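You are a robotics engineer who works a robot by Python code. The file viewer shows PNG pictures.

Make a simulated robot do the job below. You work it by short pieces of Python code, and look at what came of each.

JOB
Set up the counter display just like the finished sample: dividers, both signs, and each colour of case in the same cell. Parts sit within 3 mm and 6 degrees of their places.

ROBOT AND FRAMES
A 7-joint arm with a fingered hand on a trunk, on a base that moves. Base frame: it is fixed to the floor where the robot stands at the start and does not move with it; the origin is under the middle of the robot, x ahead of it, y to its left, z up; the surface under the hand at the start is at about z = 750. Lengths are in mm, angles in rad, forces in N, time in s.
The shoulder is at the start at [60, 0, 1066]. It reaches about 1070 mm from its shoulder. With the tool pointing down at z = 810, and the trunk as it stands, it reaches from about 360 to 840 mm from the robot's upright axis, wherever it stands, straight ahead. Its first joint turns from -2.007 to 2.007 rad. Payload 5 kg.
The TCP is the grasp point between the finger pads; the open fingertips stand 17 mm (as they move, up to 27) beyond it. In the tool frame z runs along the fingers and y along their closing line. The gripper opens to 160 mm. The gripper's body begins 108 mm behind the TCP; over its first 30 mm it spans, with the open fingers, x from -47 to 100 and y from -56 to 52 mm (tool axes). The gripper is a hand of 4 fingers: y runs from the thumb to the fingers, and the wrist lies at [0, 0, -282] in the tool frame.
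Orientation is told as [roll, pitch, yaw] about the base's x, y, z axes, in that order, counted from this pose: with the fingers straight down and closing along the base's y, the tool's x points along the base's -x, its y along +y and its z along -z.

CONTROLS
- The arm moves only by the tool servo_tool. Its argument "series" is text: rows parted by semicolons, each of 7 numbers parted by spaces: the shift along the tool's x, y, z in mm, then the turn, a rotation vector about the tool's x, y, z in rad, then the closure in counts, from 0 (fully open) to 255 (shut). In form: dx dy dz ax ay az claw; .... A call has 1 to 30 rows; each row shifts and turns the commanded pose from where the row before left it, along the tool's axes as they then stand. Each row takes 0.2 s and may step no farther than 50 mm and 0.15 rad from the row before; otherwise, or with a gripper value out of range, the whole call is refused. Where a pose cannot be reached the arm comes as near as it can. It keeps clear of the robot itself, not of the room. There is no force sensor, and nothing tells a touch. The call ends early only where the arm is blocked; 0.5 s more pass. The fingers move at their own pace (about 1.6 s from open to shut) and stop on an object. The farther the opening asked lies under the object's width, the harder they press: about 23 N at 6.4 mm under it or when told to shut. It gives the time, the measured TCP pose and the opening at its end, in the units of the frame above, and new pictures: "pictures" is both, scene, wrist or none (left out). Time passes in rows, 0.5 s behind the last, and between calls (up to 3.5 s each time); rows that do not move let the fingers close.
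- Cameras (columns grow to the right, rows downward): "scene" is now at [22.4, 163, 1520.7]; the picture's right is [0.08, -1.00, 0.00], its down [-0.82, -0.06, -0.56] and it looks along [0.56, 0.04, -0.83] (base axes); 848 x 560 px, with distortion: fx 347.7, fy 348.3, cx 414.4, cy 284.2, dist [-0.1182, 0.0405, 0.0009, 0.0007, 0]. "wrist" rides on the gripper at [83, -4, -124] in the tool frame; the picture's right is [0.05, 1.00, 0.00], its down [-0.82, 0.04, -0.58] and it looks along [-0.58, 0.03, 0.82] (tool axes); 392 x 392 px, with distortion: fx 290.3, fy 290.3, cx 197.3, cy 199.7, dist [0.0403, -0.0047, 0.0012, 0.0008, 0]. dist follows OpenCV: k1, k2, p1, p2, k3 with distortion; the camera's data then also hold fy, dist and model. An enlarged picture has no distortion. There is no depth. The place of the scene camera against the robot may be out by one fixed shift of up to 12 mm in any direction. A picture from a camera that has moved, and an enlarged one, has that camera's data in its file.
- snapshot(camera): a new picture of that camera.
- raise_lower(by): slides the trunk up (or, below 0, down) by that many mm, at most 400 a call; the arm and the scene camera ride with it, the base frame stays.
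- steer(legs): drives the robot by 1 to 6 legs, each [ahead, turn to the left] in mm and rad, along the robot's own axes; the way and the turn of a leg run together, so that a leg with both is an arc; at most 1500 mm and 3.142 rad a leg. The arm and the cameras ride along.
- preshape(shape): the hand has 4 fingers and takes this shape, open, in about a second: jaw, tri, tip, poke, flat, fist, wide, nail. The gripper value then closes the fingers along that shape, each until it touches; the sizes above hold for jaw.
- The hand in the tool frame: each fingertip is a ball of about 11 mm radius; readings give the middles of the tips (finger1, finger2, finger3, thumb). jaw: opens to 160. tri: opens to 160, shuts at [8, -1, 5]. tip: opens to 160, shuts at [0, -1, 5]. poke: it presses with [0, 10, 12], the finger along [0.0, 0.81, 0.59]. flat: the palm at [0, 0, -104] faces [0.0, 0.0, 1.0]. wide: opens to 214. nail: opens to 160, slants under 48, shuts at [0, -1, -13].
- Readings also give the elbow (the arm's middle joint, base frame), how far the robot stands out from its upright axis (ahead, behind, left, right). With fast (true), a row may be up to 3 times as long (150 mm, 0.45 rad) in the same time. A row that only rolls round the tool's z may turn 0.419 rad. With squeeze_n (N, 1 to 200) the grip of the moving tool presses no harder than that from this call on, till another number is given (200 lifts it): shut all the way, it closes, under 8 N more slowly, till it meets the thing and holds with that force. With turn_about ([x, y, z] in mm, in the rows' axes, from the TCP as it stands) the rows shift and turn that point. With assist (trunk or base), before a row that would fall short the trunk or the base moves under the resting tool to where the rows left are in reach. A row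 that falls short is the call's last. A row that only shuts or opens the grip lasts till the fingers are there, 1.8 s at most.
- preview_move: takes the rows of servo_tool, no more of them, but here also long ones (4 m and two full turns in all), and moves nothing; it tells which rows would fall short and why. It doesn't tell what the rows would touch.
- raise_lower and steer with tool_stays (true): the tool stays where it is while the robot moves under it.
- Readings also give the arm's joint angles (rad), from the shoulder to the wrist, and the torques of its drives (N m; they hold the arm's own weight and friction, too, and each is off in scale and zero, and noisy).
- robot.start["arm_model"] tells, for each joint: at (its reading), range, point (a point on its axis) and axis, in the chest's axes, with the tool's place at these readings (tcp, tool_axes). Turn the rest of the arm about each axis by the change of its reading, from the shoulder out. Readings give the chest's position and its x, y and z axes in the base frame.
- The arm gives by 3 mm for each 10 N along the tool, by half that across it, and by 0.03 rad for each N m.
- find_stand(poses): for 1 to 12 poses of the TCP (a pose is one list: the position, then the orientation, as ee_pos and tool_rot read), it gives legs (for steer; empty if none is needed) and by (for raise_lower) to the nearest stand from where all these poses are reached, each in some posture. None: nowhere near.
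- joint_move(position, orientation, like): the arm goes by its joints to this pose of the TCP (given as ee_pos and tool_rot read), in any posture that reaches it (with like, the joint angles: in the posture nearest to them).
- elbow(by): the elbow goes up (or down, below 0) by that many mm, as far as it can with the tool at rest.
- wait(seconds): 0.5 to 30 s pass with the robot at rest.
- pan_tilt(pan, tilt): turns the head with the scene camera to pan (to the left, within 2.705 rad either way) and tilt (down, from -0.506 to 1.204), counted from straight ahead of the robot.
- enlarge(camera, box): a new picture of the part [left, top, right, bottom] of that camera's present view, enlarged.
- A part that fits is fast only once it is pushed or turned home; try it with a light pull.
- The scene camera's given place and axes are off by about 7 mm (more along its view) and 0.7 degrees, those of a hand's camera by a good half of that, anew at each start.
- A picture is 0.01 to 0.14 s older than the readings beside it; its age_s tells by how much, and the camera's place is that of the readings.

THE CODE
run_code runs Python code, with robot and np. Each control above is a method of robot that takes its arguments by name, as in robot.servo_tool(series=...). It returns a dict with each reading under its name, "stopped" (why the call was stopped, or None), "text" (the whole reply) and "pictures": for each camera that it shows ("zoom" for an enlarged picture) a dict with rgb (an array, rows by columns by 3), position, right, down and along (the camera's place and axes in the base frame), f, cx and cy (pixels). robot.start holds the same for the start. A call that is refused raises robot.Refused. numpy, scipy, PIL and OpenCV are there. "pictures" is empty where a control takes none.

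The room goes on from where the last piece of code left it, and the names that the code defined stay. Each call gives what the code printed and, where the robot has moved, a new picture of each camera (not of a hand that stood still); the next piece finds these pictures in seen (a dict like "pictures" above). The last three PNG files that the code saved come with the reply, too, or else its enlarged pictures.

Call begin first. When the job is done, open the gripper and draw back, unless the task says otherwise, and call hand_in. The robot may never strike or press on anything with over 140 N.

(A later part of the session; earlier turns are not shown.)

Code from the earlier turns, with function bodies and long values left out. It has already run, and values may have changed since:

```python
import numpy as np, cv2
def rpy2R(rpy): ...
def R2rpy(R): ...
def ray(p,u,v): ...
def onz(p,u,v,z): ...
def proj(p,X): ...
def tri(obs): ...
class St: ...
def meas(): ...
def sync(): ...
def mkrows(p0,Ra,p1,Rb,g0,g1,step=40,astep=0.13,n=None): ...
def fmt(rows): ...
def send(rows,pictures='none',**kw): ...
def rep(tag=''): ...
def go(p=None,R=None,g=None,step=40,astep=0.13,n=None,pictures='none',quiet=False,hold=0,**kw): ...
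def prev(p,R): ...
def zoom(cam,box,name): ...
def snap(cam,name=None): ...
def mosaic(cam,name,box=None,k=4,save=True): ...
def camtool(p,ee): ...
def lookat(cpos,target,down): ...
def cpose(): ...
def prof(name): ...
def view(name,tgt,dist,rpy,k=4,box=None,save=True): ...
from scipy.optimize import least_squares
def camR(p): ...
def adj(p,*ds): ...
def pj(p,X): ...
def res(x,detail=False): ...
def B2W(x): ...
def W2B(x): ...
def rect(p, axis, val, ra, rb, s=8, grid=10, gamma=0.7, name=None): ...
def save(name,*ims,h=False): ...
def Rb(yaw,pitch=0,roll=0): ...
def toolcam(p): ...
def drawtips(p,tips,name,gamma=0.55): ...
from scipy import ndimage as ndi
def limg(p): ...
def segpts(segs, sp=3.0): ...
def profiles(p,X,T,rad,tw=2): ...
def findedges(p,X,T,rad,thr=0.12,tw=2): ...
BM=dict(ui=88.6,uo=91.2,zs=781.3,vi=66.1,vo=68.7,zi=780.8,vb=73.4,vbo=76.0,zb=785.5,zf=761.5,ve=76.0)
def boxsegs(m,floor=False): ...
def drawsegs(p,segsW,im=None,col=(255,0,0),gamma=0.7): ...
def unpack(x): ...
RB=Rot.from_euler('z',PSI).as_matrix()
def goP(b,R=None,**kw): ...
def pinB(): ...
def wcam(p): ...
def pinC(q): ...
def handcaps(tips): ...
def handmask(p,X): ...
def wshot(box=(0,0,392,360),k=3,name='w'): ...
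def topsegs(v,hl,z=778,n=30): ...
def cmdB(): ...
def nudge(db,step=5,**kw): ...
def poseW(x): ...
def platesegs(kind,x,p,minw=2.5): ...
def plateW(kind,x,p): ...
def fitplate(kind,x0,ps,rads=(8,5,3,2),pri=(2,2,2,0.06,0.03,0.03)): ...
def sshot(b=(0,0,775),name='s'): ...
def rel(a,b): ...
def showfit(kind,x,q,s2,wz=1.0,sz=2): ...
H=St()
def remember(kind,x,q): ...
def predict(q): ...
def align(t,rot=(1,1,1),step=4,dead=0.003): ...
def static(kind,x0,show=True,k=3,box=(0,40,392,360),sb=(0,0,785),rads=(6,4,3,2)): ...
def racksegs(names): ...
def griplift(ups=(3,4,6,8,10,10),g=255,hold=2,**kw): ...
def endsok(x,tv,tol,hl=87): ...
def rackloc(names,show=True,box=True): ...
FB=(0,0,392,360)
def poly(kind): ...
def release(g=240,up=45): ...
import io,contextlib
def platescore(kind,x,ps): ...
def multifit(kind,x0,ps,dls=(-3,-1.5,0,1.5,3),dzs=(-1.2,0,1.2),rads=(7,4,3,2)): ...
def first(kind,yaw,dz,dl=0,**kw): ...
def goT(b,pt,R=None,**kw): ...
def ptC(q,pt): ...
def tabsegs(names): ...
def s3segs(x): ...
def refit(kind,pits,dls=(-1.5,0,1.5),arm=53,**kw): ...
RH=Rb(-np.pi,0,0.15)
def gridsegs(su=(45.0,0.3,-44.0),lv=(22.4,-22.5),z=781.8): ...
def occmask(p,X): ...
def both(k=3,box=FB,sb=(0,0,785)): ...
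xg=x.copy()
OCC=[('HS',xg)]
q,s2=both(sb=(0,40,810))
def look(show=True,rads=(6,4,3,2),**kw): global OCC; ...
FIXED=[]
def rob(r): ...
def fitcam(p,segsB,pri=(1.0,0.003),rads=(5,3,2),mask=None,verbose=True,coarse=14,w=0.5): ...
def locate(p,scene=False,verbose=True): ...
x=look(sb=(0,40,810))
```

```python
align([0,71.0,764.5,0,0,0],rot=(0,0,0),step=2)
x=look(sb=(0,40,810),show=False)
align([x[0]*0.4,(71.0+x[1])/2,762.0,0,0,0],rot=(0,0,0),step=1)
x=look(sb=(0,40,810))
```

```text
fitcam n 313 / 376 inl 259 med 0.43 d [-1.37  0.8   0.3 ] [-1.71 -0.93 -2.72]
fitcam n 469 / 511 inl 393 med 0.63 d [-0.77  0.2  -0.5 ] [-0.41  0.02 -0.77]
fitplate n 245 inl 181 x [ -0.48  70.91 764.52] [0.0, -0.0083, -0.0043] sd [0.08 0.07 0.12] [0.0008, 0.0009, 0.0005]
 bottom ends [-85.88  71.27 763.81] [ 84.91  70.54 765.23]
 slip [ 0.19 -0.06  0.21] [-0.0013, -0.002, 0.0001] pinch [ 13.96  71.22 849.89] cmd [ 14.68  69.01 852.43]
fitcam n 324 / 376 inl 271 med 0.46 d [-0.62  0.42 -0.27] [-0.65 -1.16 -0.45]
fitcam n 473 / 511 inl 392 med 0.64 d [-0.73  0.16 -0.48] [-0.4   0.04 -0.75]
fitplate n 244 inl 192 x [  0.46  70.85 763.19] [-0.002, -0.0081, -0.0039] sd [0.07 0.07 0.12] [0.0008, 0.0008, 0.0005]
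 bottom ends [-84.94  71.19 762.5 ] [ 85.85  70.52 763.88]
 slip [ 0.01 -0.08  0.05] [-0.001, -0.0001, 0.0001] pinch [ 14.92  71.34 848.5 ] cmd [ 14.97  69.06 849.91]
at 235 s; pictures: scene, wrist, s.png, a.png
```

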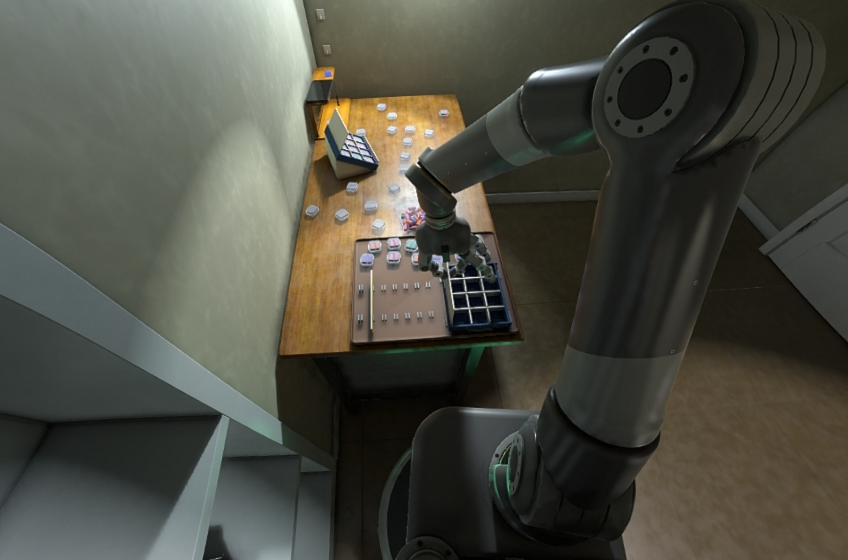

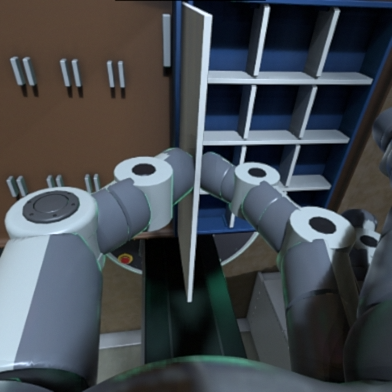

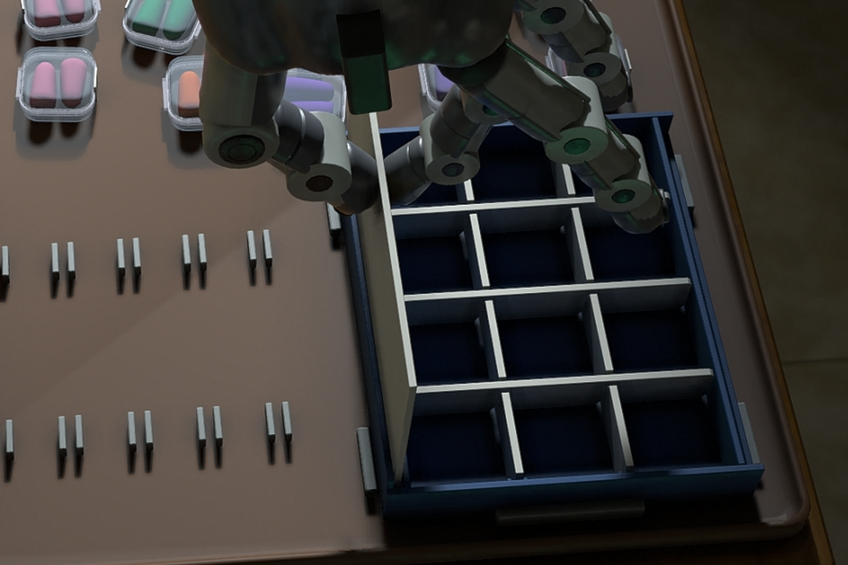

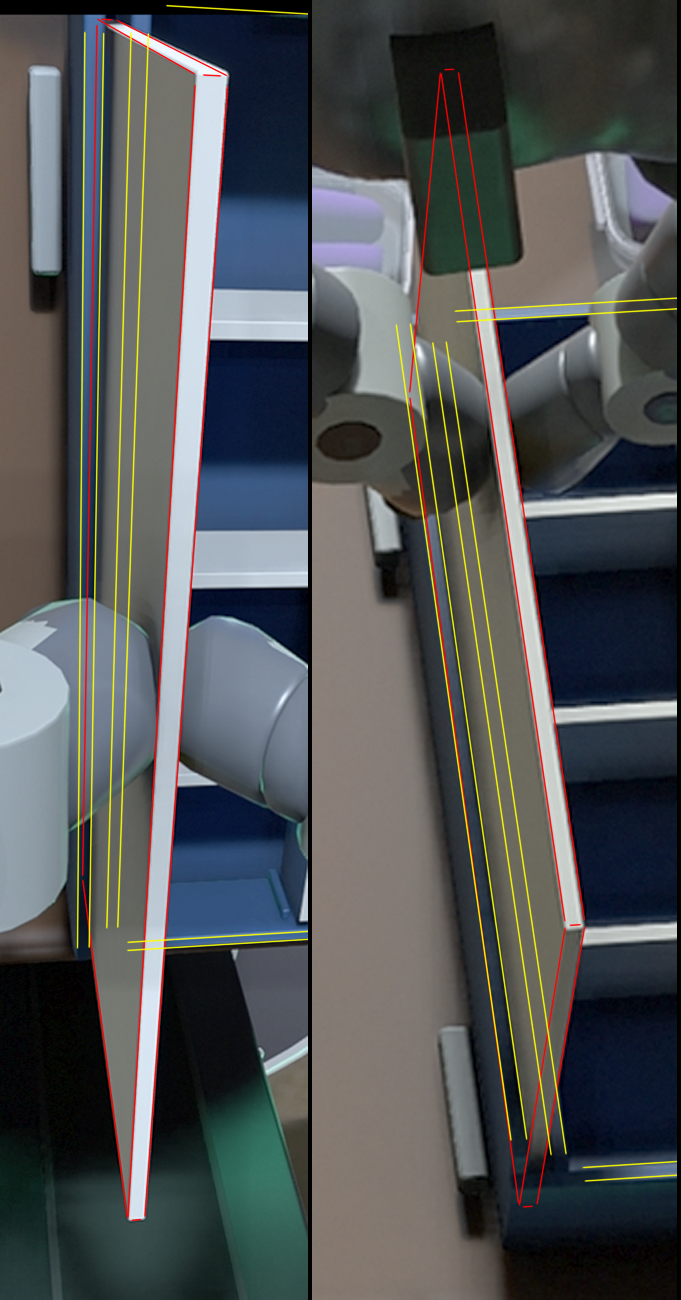

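```python
nudge([0,0,-0.8]);go(g=232,hold=3,quiet=True);nudge([0,0,12],step=3);nudge([0,0,20],step=10)
OCC=[('HS',x)]
q,s2=both(sb=(0,40,810));out=[]
for rl in (-0.06,-0.03,0,0.03,0.06):
    with contextlib.redirect_stdout(io.StringIO()): xx=fitplate('HS',[0.4,71,762.8,rl,0,0],[q,s2],rads=(9,5,3,2))
    out.append((platescore('HS',xx,[q,s2]),xx))
out.sort(key=lambda t:-t[0]);xHS=fitplate('HS',out[0][1],[q,s2],rads=(3,2));showfit('HS',xHS,q,s2)
```

```text
fitcam n 329 / 394 inl 285 med 0.48 d [-1.19 -0.34  0.94] [ 2.11  2.11 -2.07]
fitcam n 494 / 511 inl 389 med 0.64 d [-0.64  0.31 -0.14] [-0.46 -0.   -0.95]
fitplate n 250 inl 206 x [  0.09  70.67 762.44] [-0.0058, -0.0076, -0.0028] sd [0.29 0.09 0.27] [0.0011, 0.003, 0.0006]
 bottom ends [-85.3   70.91 761.79] [ 85.49  70.44 763.09]
at 239 s; pictures: scene, wrist, s.png, a.png
```

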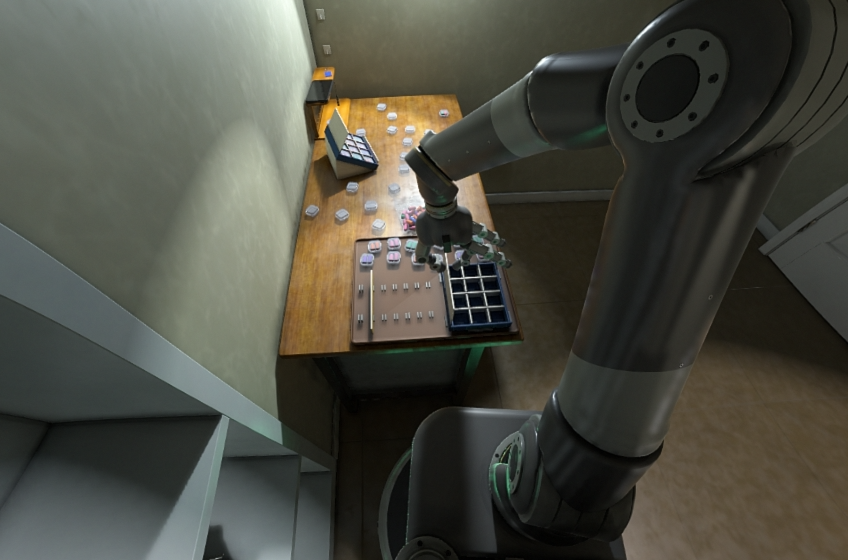

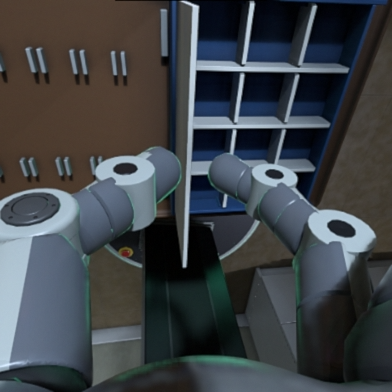

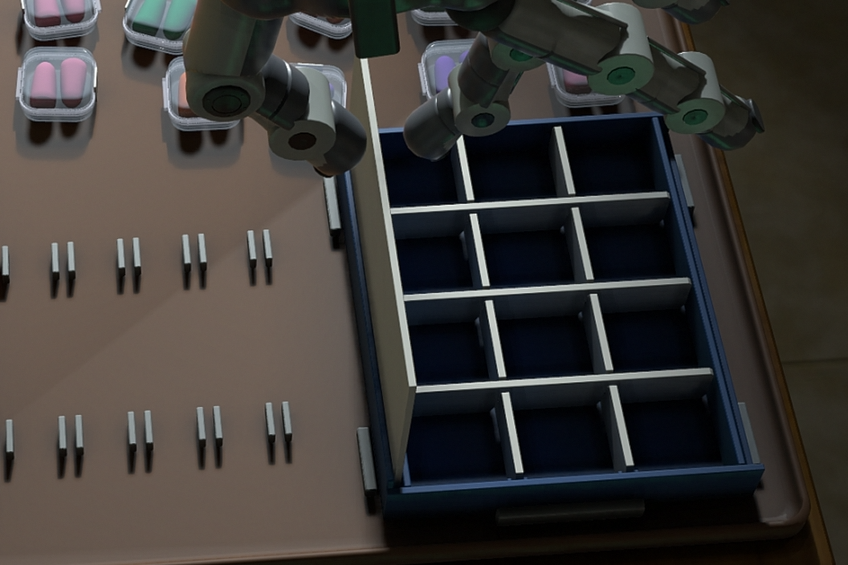

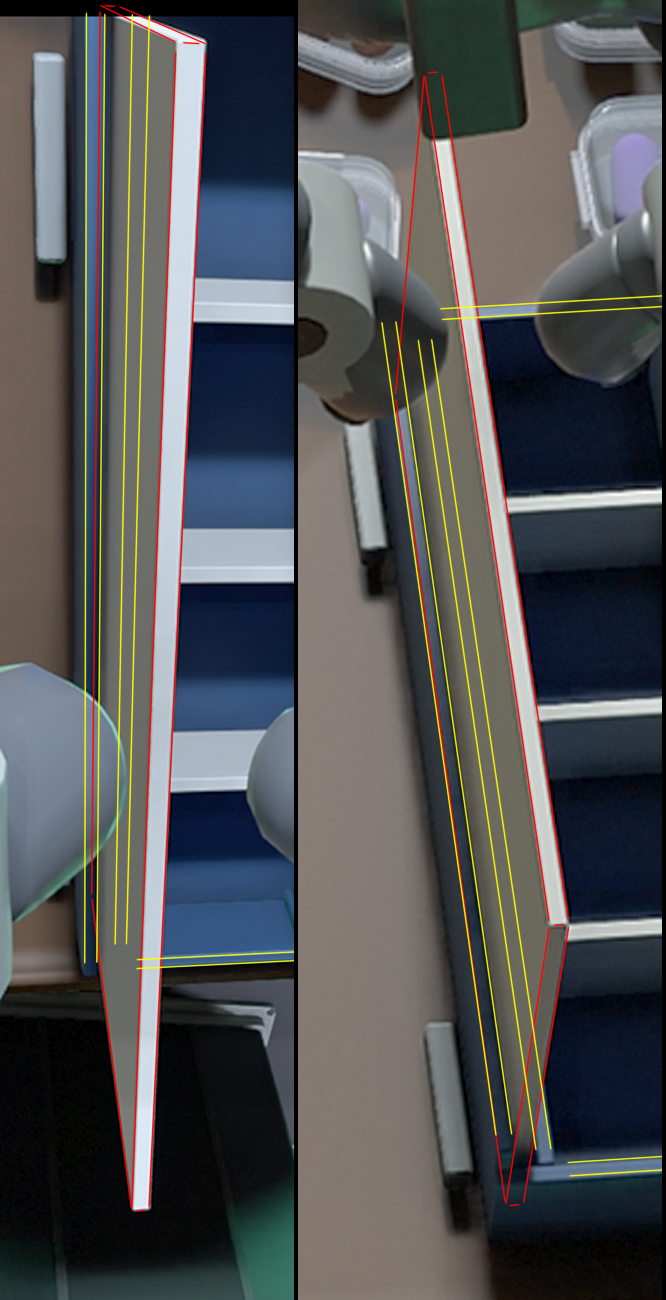

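```python
FIXED=[('HS',xHS)];OCC=list(FIXED)
nudge([0,0,25],step=15)
goP([21,256.5,900],RH,g=238,step=25)
goP([21,256.5,802],RH,step=15)
segs=racksegs(['SS'])+tabsegs(['S3','L2','S2','L1'])
p=wshot(FB);q=fitcam(p,segs,mask=handmask,rads=(6,4,3,2));cur=pinC(q)[0];print(cur,pinB())
nudge(np.array([21,257.9,784.3])-cur,step=4)
p=wshot(FB);q=fitcam(p,segs,mask=handmask,rads=(6,4,3,2));cur=pinC(q)[0];print(cur,pinB())
save('a',drawsegs(q,[(B2W(s[0]),B2W(s[1])) for s in segs]))
```

```text
t 242.1 pos [484.5 316.9 902.4] rpy [0.147, 0.003, -3.016] open 10.1 err [ 1.93 -0.1  -2.2 ] aerr [ 3. -3. -4.]
 t 243.9 pos [482.  319.9 804.2] rpy [0.143, 0.004, -3.012] open 10.1 err [-0.57  2.9  -2.4 ] aerr [ 7. -3.  0.]
fitcam n 176 / 180 inl 170 med 0.28 d [ 0.97 -0.85  1.08] [ 0.56 -0.5  -1.35]
[ 20.35 259.01 798.74] [ 20.82 259.48 799.59]
fitcam n 184 / 191 inl 173 med 0.27 d [0.37 0.15 0.8 ] [-1.12 -0.4  -1.55]
[ 22.57 256.99 785.91] [ 23.84 257.86 785.4 ]
at 245 s; pictures: scene, wrist, a.png
```

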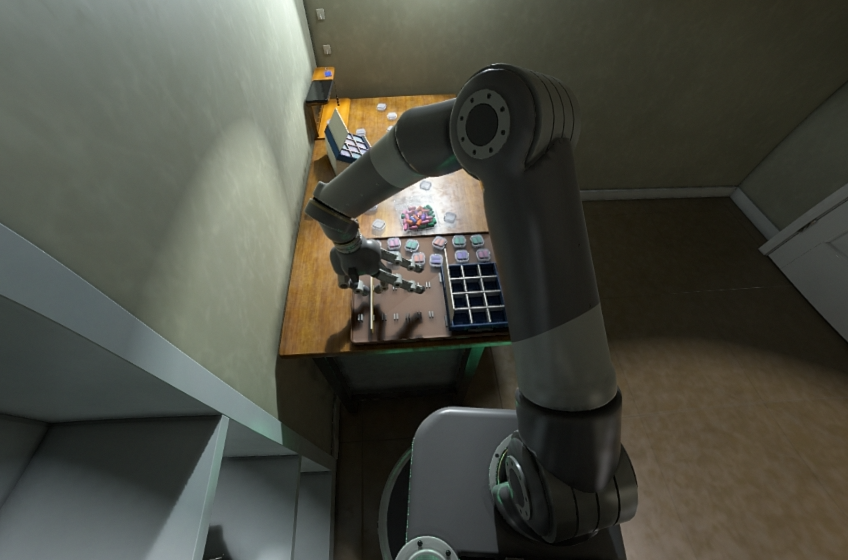

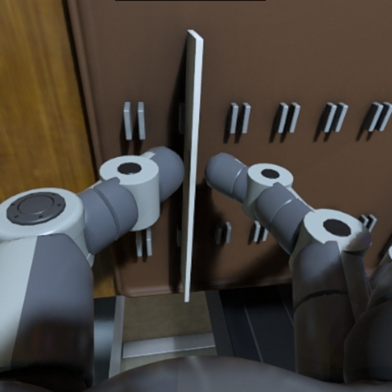

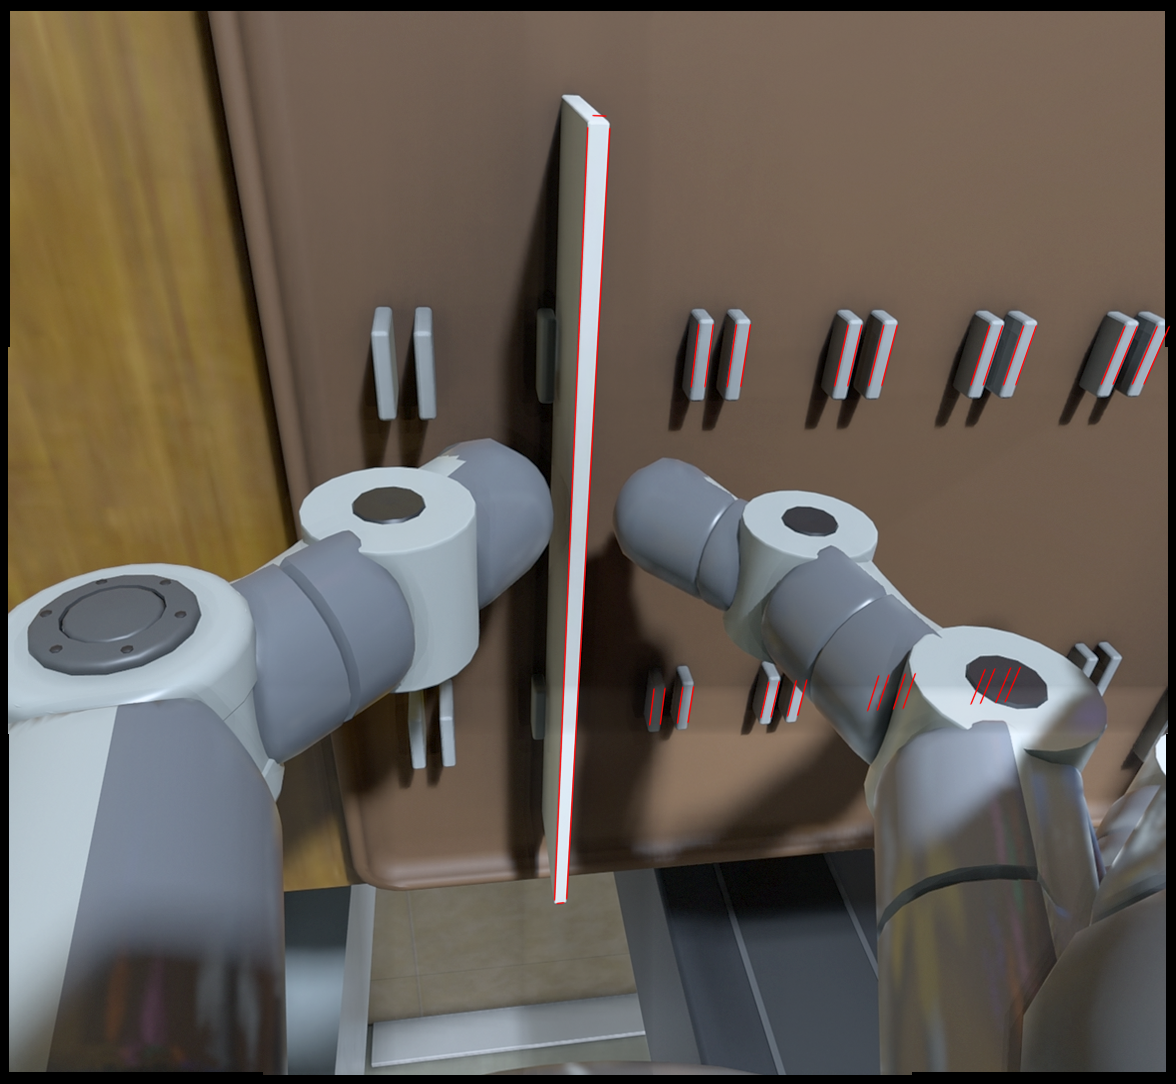

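```python
nudge([0,0.5,-1.0]);print(pinB())
griplift(ups=(3,4,6,10,15,20,20,20,20,15),hold=2)
goP([22,-71.5,915],step=25)
goP([22,-72.5,820],step=12)
x=first('SS',0,25.6,dl=-22.5,sb=(0,-20,790))
```

```text
[ 23.74 257.88 785.  ]
 t 248.7 pos [484.3 318.1 922.2] rpy [0.144, 0.003, -3.017] open 0.1 err [ 1.    1.62 -1.96] aerr [ 6. -2. -5.]
[[30.3, 101.7, 3.2], [-0.1, 8.8, 4.9], [-29.8, 95.6, 3.7], [0.4, -9.9, 3.1]]
 t 252.1 pos [527.5  -7.6 916.3] rpy [0.149, 0.003, -3.015] open 0.1 err [ 1.58  0.53 -3.3 ] aerr [ 1. -3. -3.]
 t 254.2 pos [525.2  -6.3 822.1] rpy [0.151, 0.003, -3.015] open 0.1 err [-0.85  2.82 -2.5 ] aerr [-1. -3. -3.]
fitcam n 210 / 326 inl 169 med 0.66 d [-1.14  2.23  0.04] [ 3.02  0.14 -1.74]
fitcam n 468 / 511 inl 379 med 0.53 d [-0.73  0.46  0.07] [-0.34 -0.1  -0.59]
pinch [ 19.28 -68.85 817.86] [[30.3, 101.7, 3.2], [-0.1, 8.8, 4.9], [-29.8, 95.6, 3.7], [0.4, -9.9, 3.1]]
349.7 [ -3.9  -69.52 791.51] [0.0067, -0.0111, -0.0023]
330.3 [ -4.46 -69.79 790.06] [0.0076, 0.0032, -0.0046]
280.3 [ -2.52 -70.05 788.83] [0.0087, -0.0037, -0.0024]
fitplate n 195 inl 149 x [ -3.81 -69.47 791.66] [0.0072, -0.0142, -0.0018] sd [0.12 0.1  0.31] [0.0033, 0.0039, 0.0009]
 bottom ends [-89.2  -69.32 790.44] [ 81.58 -69.63 792.87]
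at 254 s; pictures: scene, wrist, s.png, a.png
```

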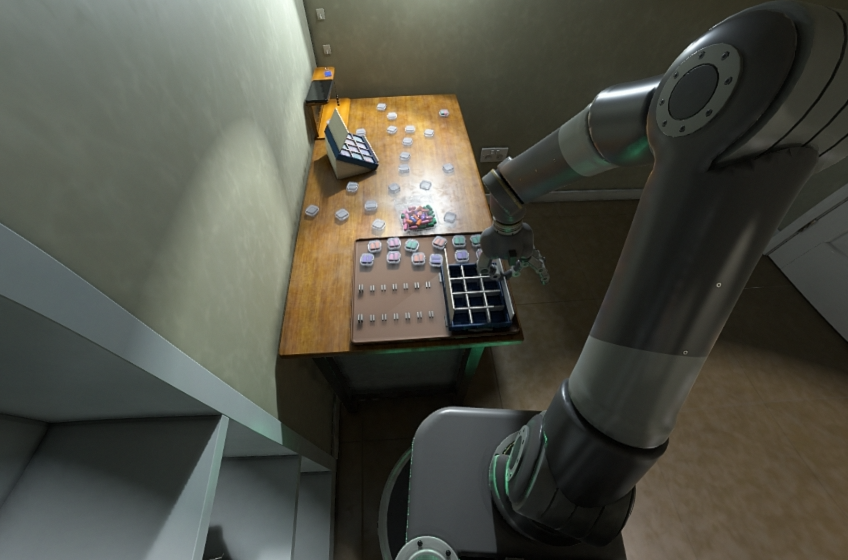

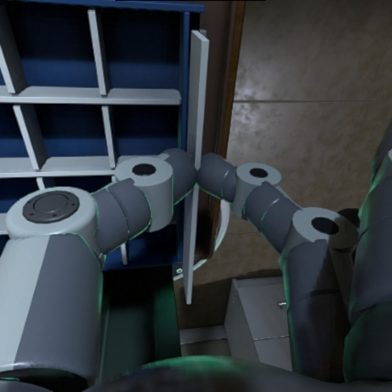

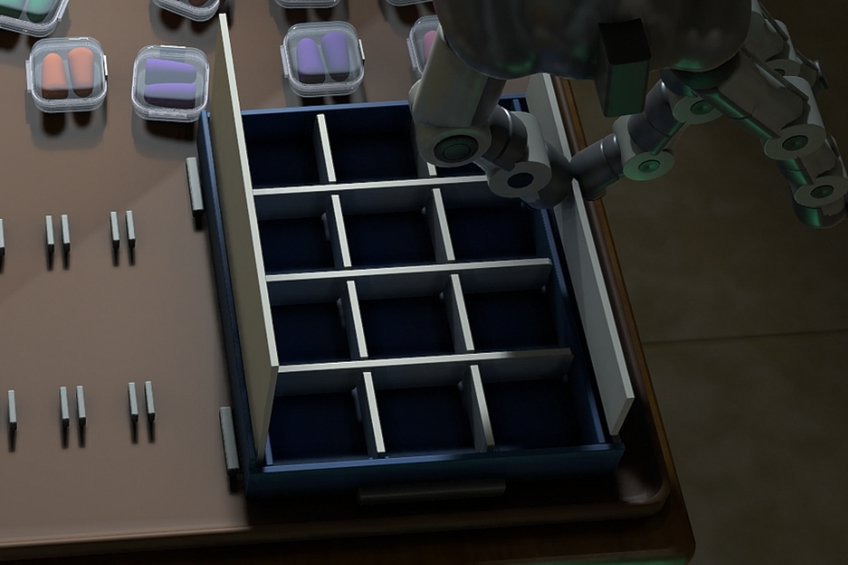

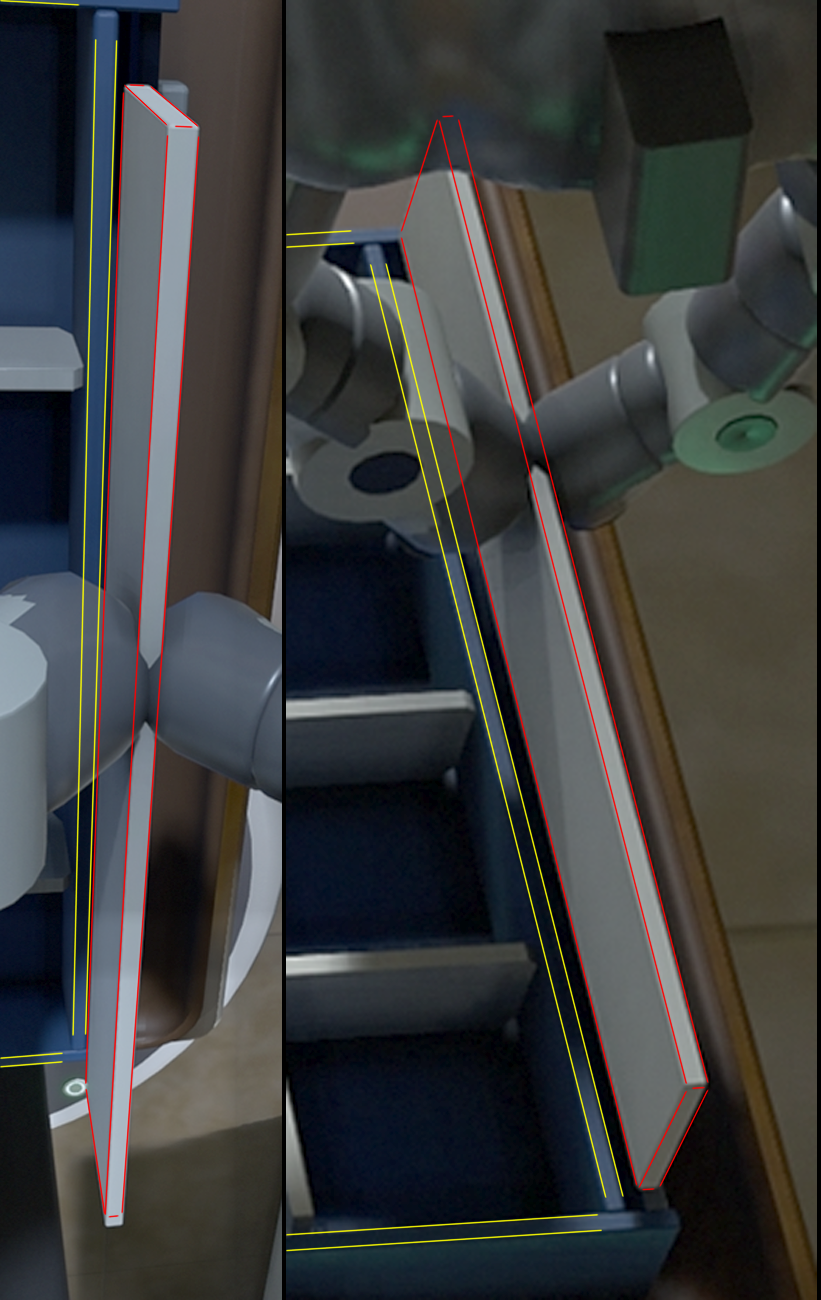

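```python
x=fitplate('SS',x+[0,0,0.6,0,0.010,0],[H.q,H.s],rads=(4,3,2));remember('SS',x,H.q)
align([0,-72.0,786,0,0,0],rot=(0,0,0),step=2.5)
x=look(sb=(0,-20,790),show=False)
if abs(x[0])<2.2 and x[1]<-70.6:
    align([0,(x[1]-71.7)/2,776,0,0,0],rot=(0,0,0),step=2);x=look(sb=(0,-20,790))
```

```text
fitplate n 194 inl 147 x [ -4.48 -69.77 790.15] [0.0076, 0.004, -0.0048] sd [0.13 0.07 0.32] [0.0015, 0.0034, 0.0007]
 bottom ends [-89.87 -69.36 790.49] [ 80.92 -70.18 789.81]
fitcam n 208 / 312 inl 168 med 0.5 d [-2.71  1.07 -0.4 ] [ 2.28 -1.78 -2.89]
fitcam n 471 / 511 inl 382 med 0.56 d [-0.65  0.5   0.11] [-0.34 -0.12 -0.72]
fitplate n 189 inl 118 x [  1.64 -72.21 787.98] [0.009, -0.0116, -0.0037] sd [0.11 0.06 0.24] [0.0022, 0.0039, 0.0007]
 bottom ends [-83.75 -71.89 786.99] [ 87.03 -72.53 788.97]
 slip [0.56 0.21 0.97] [-0.0014, -0.0174, 0.0018] pinch [ 24.88 -71.61 814.68] cmd [ 26.48 -74.73 815.85]
fitcam n 202 / 317 inl 161 med 0.46 d [-0.41  1.49 -0.56] [ 3.42  0.38 -1.73]
fitcam n 470 / 511 inl 381 med 0.52 d [-0.77  0.53 -0.29] [-0.31 -0.1  -0.73]
fitplate n 180 inl 155 x [ -0.7  -72.91 771.8 ] [0.0078, 0.0064, -0.0039] sd [0.06 0.05 0.24] [0.0015, 0.002, 0.0005]
 bottom ends [-86.1  -72.58 772.34] [ 84.69 -73.24 771.26]
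 slip [-0.89 -0.56 -2.59] [0.0011, 0.0206, -0.002] pinch [ 23.36 -71.64 801.15] cmd [ 24.84 -74.47 803.87]
at 257 s; pictures: scene, wrist, s.png, a.png
```

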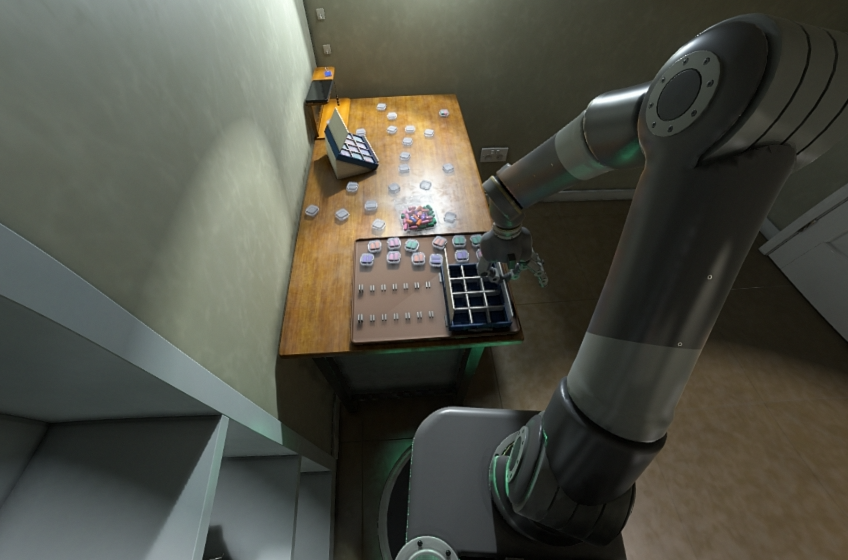

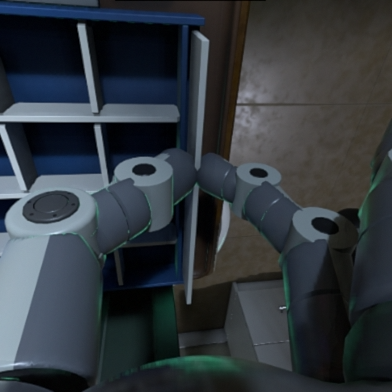

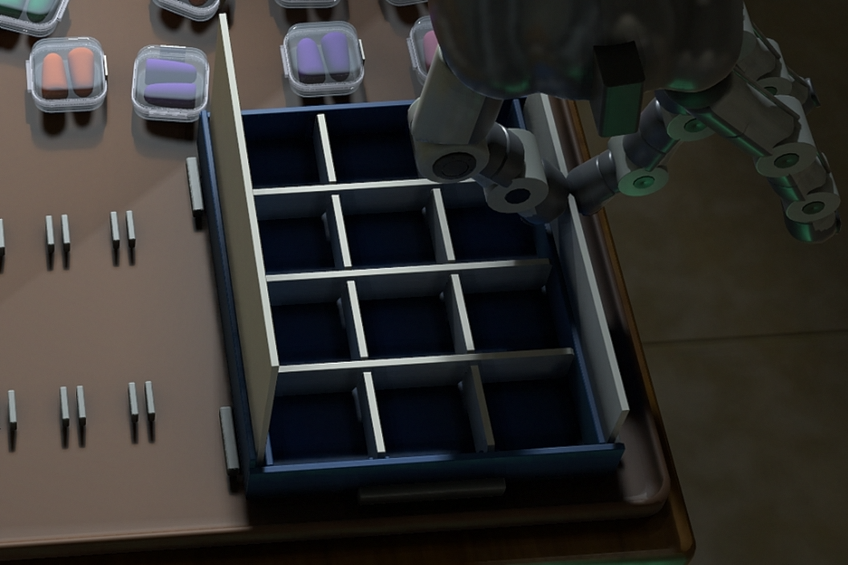

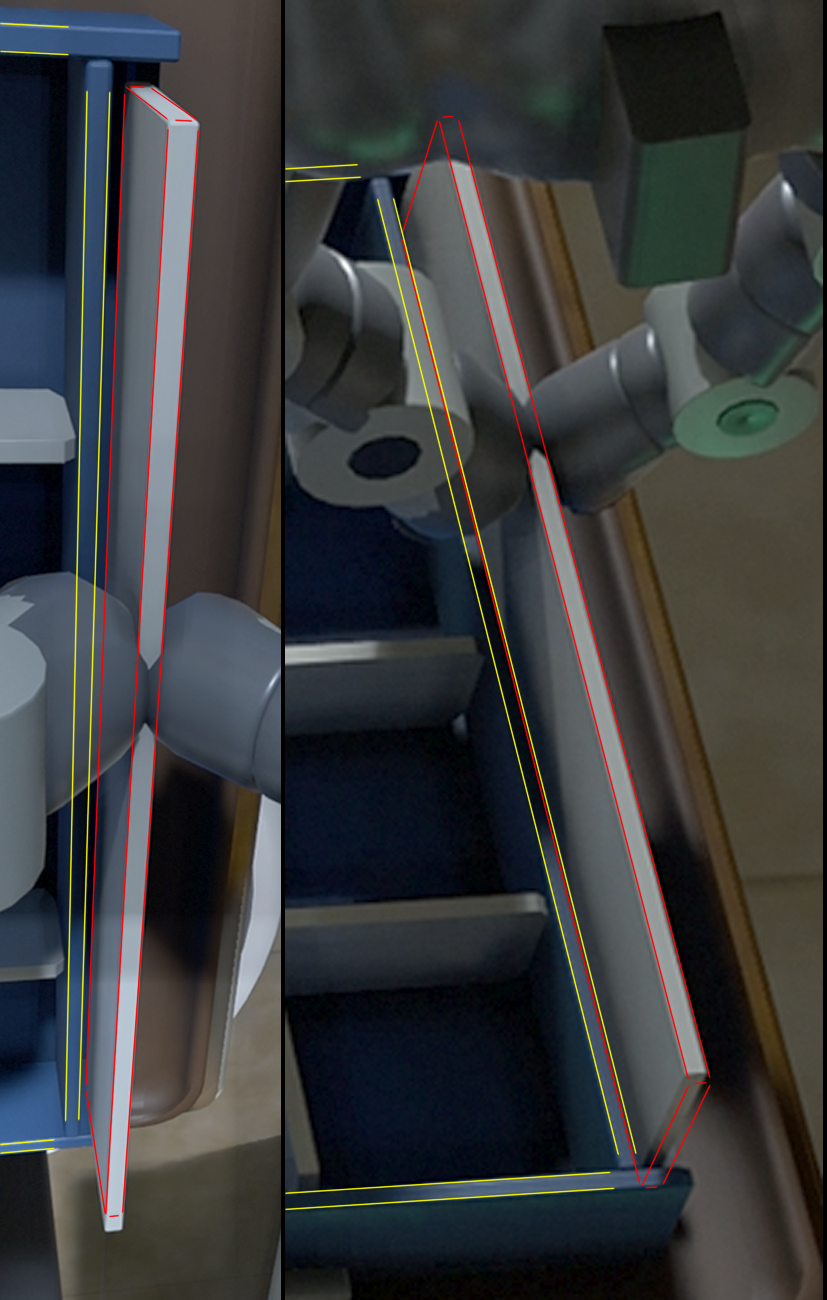

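```python
q,s2=H.q,H.s
def crop(p,c,r=40,z=6,gamma=0.6):
    c=np.round(c).astype(int);lo=c-r;im=np.pad(p['rgb'],((r,r),(r,r),(0,0)))[c[1]:c[1]+2*r,c[0]:c[0]+2*r]
    im=cv2.resize((255*(im/255.)**gamma).astype(np.uint8),None,fx=z,fy=z,interpolation=cv2.INTER_CUBIC)
    for a in range((lo[0]//10+1)*10,lo[0]+2*r,10):
        X=int((a-lo[0]+0.5)*z);cv2.line(im,(X,0),(X,8),(255,255,0),1);cv2.putText(im,str(a),(X-10,20),0,0.38,(255,255,0),1)
        for b in range((lo[1]//10+1)*10,lo[1]+2*r,10): cv2.circle(im,(X,int((b-lo[1]+0.5)*z)),1,(255,0,0),-1)
    for b in range((lo[1]//10+1)*10,lo[1]+2*r,10):
        Y=int((b-lo[1]+0.5)*z);cv2.putText(im,str(b),(2,Y+4),0,0.38,(255,255,0),1)
    return im
c,R=poseW(x)
save('a',crop(q,pj(q,c+R@[85,0,15])[0]),crop(q,pj(q,c+R@[-85,0,29])[0]),crop(s2,pj(s2,c+R@[-85,0,15])[0]),h=True)
```

```text
at 257 s; pictures: a.png
```

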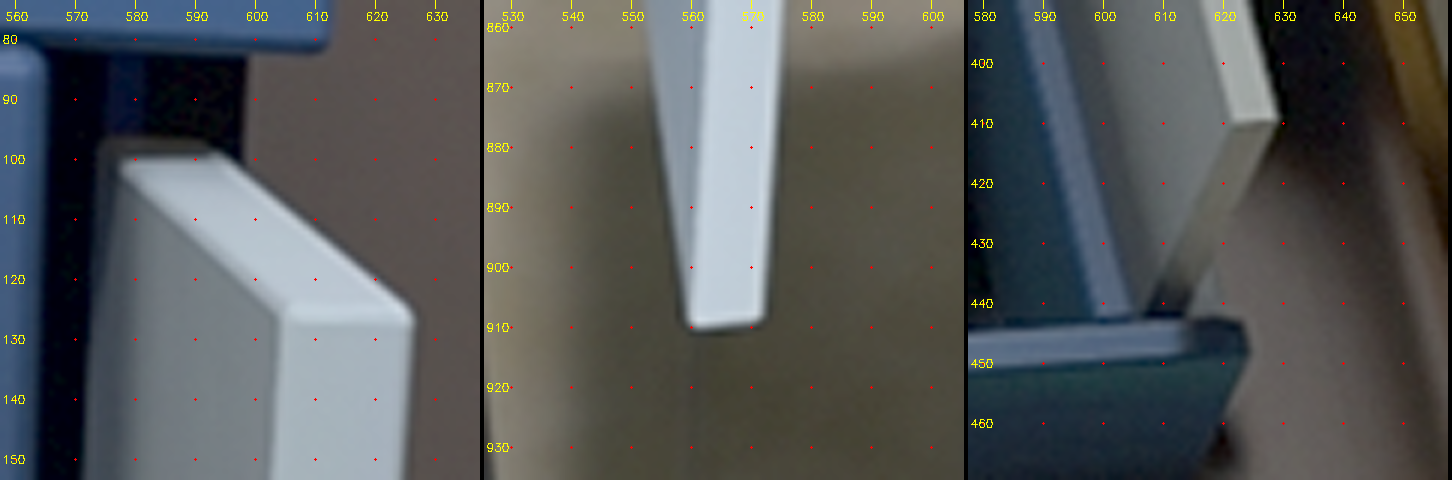

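```python
def fpts(xx):
    c,R=poseW(xx[:6]);hl=xx[6]
    return np.r_[pj(q,c+R@[hl,0,0])[0]-[585.3,99.3],pj(q,c+R@[hl,0,29.6])[0]-[615.2,125.3],pj(q,c+R@[-hl,0,29.6])[0]-[565.8,909.7],(pj(s2,c+R@[-hl,0,29.6])[0]-[625.2,409.6]),(hl-85.4)/0.3,(xx[2]-775.2)/1.0]
so=least_squares(fpts,np.r_[x,85.4],x_scale=[1,1,1,.01,.01,.01,1]);print(so.x[:3],so.x[3:6].round(4).tolist(),so.x[6],so.fun)
x=so.x[:6];remember('SS',x,q)
def rigid(**kw):
    global OCC
    OCC=FIXED+[(H.kind,H.x)];q,s2=both(**kw);x=predict(q);H.x=x;H.q=q
    print('rigid',x[:3],x[3:].round(4).tolist(),'pinch',pinC(q)[0],'cmd',cmdB());return x
align([0,-70.9,773,0,0,0],rot=(0,0,0),step=1.5)
x=rigid(sb=(0,-20,790));showfit('SS',x,H.q,H.s)
```

```text
[ -0.31 -72.7  775.31] [-0.0107, 0.0001, -0.0036] 85.48971317418844 [-0.    0.08  0.   -0.01 -0.98 -0.28  1.51 -0.37  0.3   0.11]
fitcam n 205 / 315 inl 175 med 0.55 d [-0.3   2.01  0.45] [ 1.75  0.25 -1.58]
fitcam n 474 / 511 inl 386 med 0.52 d [-0.23  0.4  -0.13] [-0.23  0.02 -0.12]
rigid [ -0.15 -70.32 773.26] [-0.0123, 0.0031, -0.0051] pinch [ 23.6  -69.25 799.04] cmd [ 25.14 -72.68 801.56]
at 258 s; pictures: scene, wrist, s.png, a.png
```

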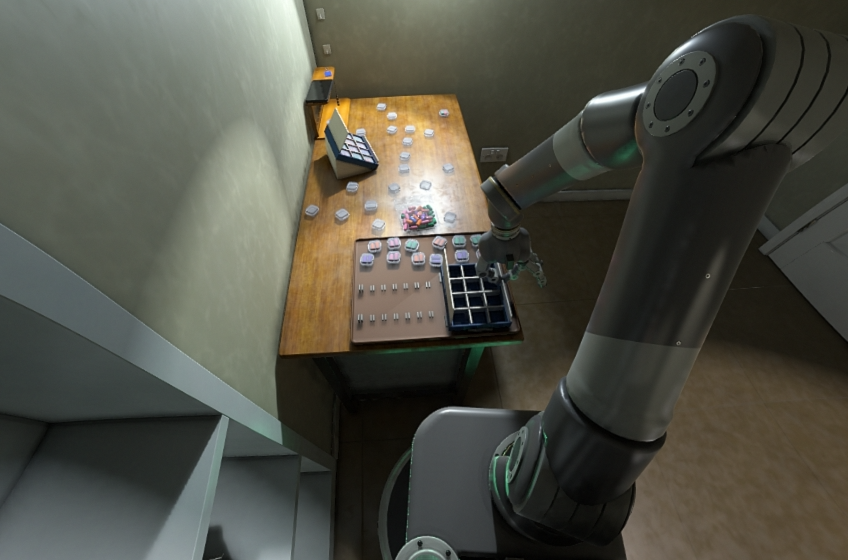

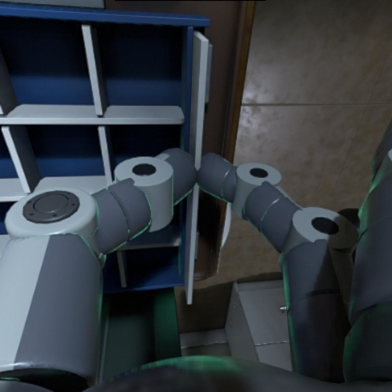

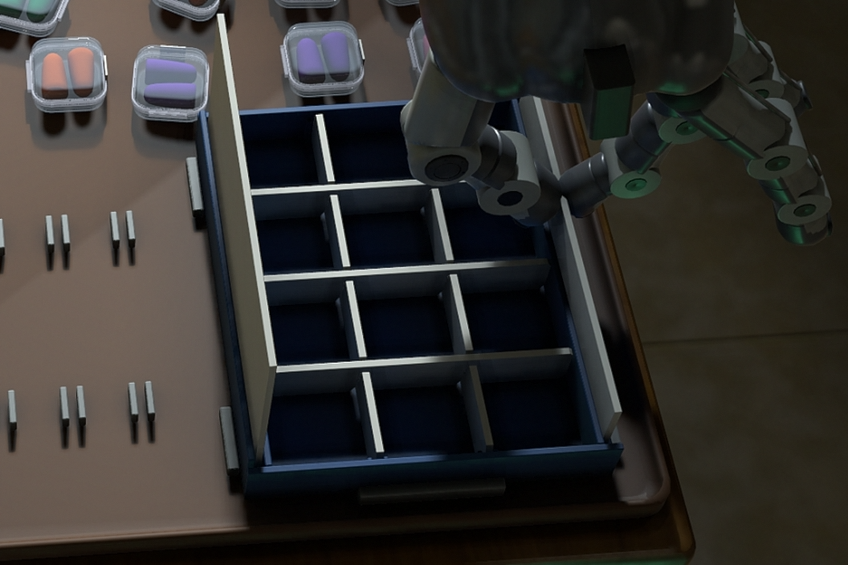

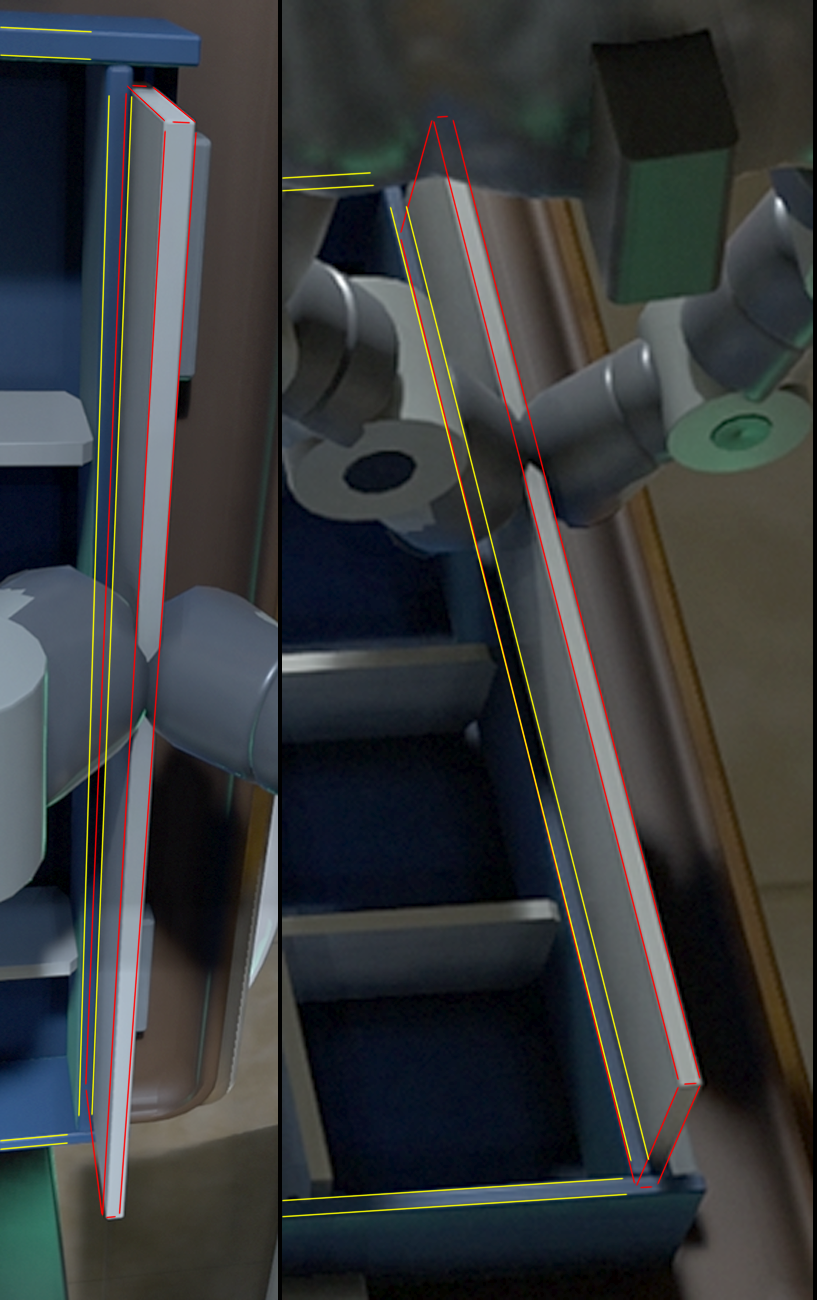

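```python
align([0,-70.7,769,0,0,0],rot=(0,0,0),step=1.5)
x=rigid(sb=(0,-20,790))
align([0,(x[1]-70.8)/2,765.3,0,0,0],rot=(0,0,0),step=1.2)
x=rigid(sb=(0,-20,790));showfit('SS',x,H.q,H.s)
```

```text
fitcam n 192 / 299 inl 131 med 0.58 d [-0.83  1.56 -1.19] [ 2.96  0.47 -1.99]
fitcam n 467 / 506 inl 370 med 0.54 d [-0.42  0.4  -0.32] [-0.29  0.01 -0.4 ]
rigid [  1.61 -71.69 769.26] [-0.0104, 0.0019, -0.0054] pinch [ 25.32 -70.69 795.07] cmd [ 25.29 -73.06 797.3 ]
fitcam n 195 / 314 inl 170 med 0.41 d [-0.77  0.1   0.55] [ 4.83 -1.37 -0.04]
fitcam n 471 / 511 inl 373 med 0.56 d [-0.44  0.37 -0.14] [-0.27 -0.01 -0.24]
rigid [ -0.68 -70.71 765.49] [-0.0099, -0.0004, -0.0049] pinch [ 22.97 -69.71 791.35] cmd [ 23.69 -72.61 793.33]
at 259 s; pictures: scene, wrist, s.png, a.png
```

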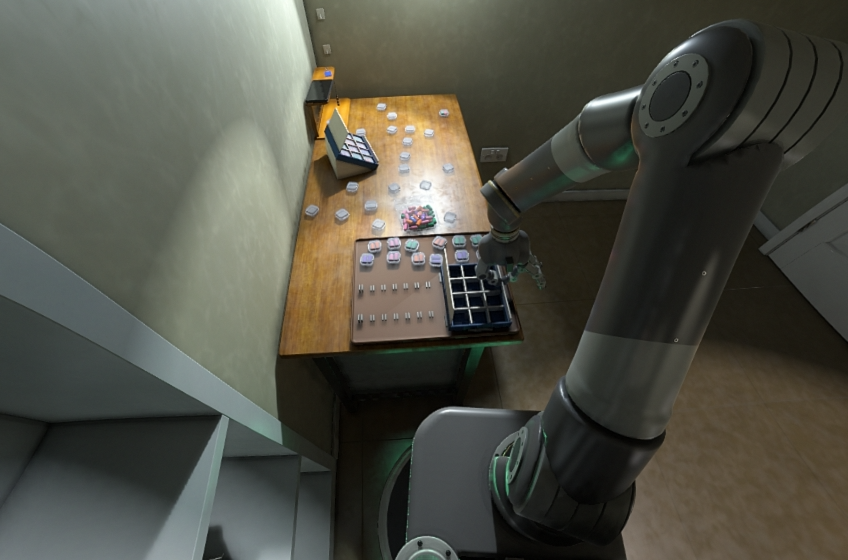

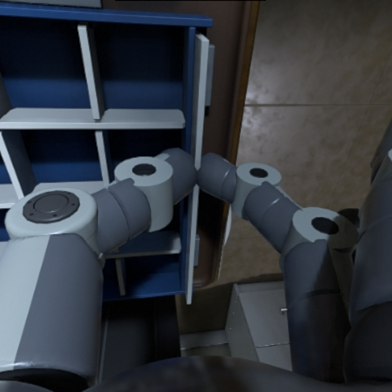

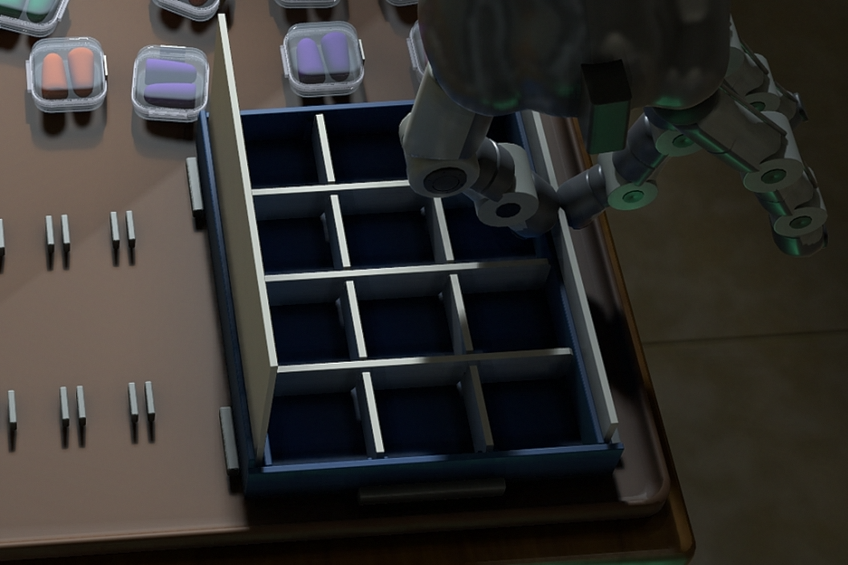

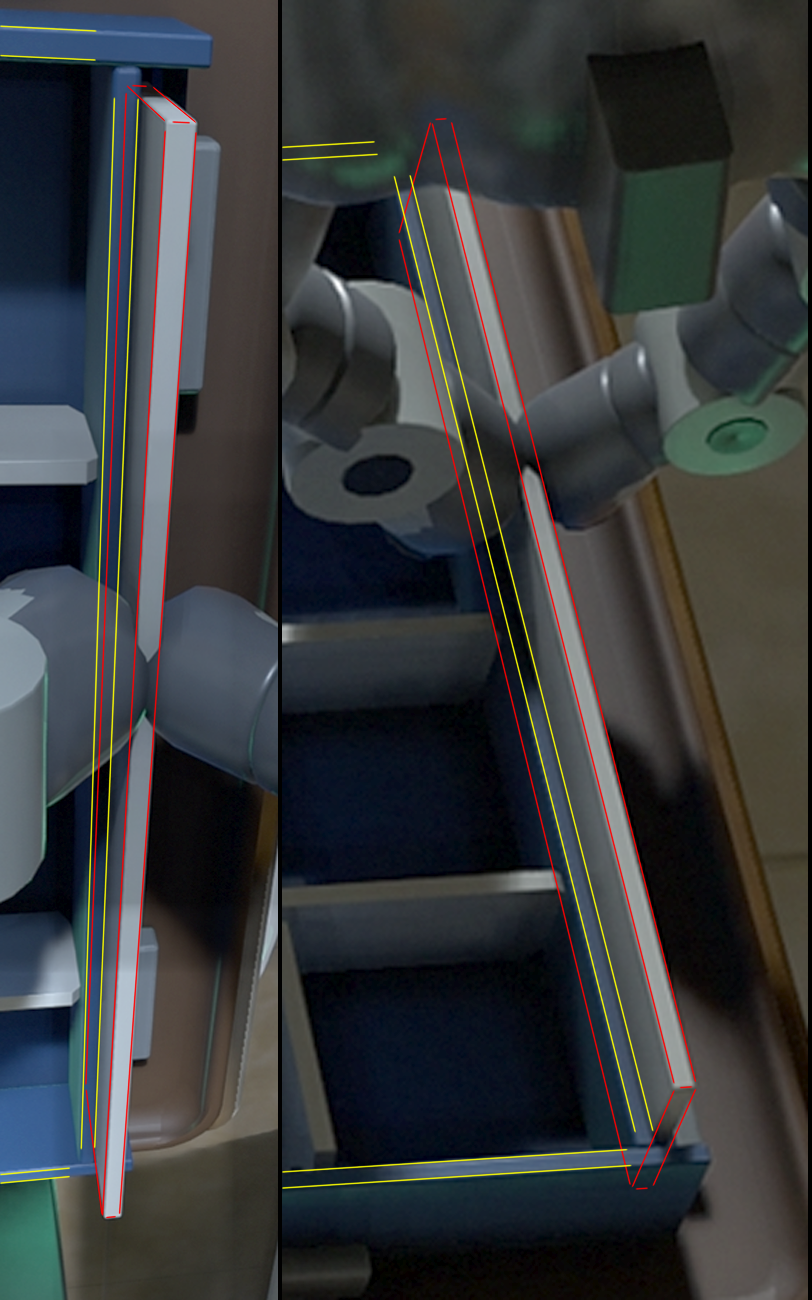

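```python
nudge([0.3,0,-0.7]);go(g=236,hold=3,quiet=True);nudge([0,0,12],step=3);nudge([0,0,25],step=10)
OCC=FIXED+[('SS',np.array([0,-71,762.8,0,0,0]))]
q,s2=both(sb=(0,-20,790))
xSS=multifit('SS',[-0.5,-70.9,762.8,0,0,0],[q,s2],dls=(-1,0,1),dzs=(-0.5,0.5,2));showfit('SS',xSS,q,s2)
```

```text
fitcam n 249 / 339 inl 174 med 0.65 d [-0.44  2.21  0.08] [3.77 0.38 0.13]
fitcam n 476 / 511 inl 370 med 0.59 d [-0.23  0.43 -0.14] [-0.33  0.01 -0.41]
290.1 [ -1.67 -72.49 759.95] [-0.0277, 0.0305, -0.0053]
280.4 [  1.11 -72.55 759.92] [-0.029, -0.0023, 0.0005]
269.3 [ -0.79 -72.4  760.53] [-0.0284, 0.0079, -0.002]
fitplate n 172 inl 142 x [ -1.67 -72.5  760.  ] [-0.0283, 0.0308, -0.0053] sd [0.09 0.05 0.19] [0.0019, 0.0024, 0.0006]
 bottom ends [-87.02 -72.05 762.63] [ 83.69 -72.96 757.37]
at 264 s; pictures: scene, wrist, s.png, a.png
```

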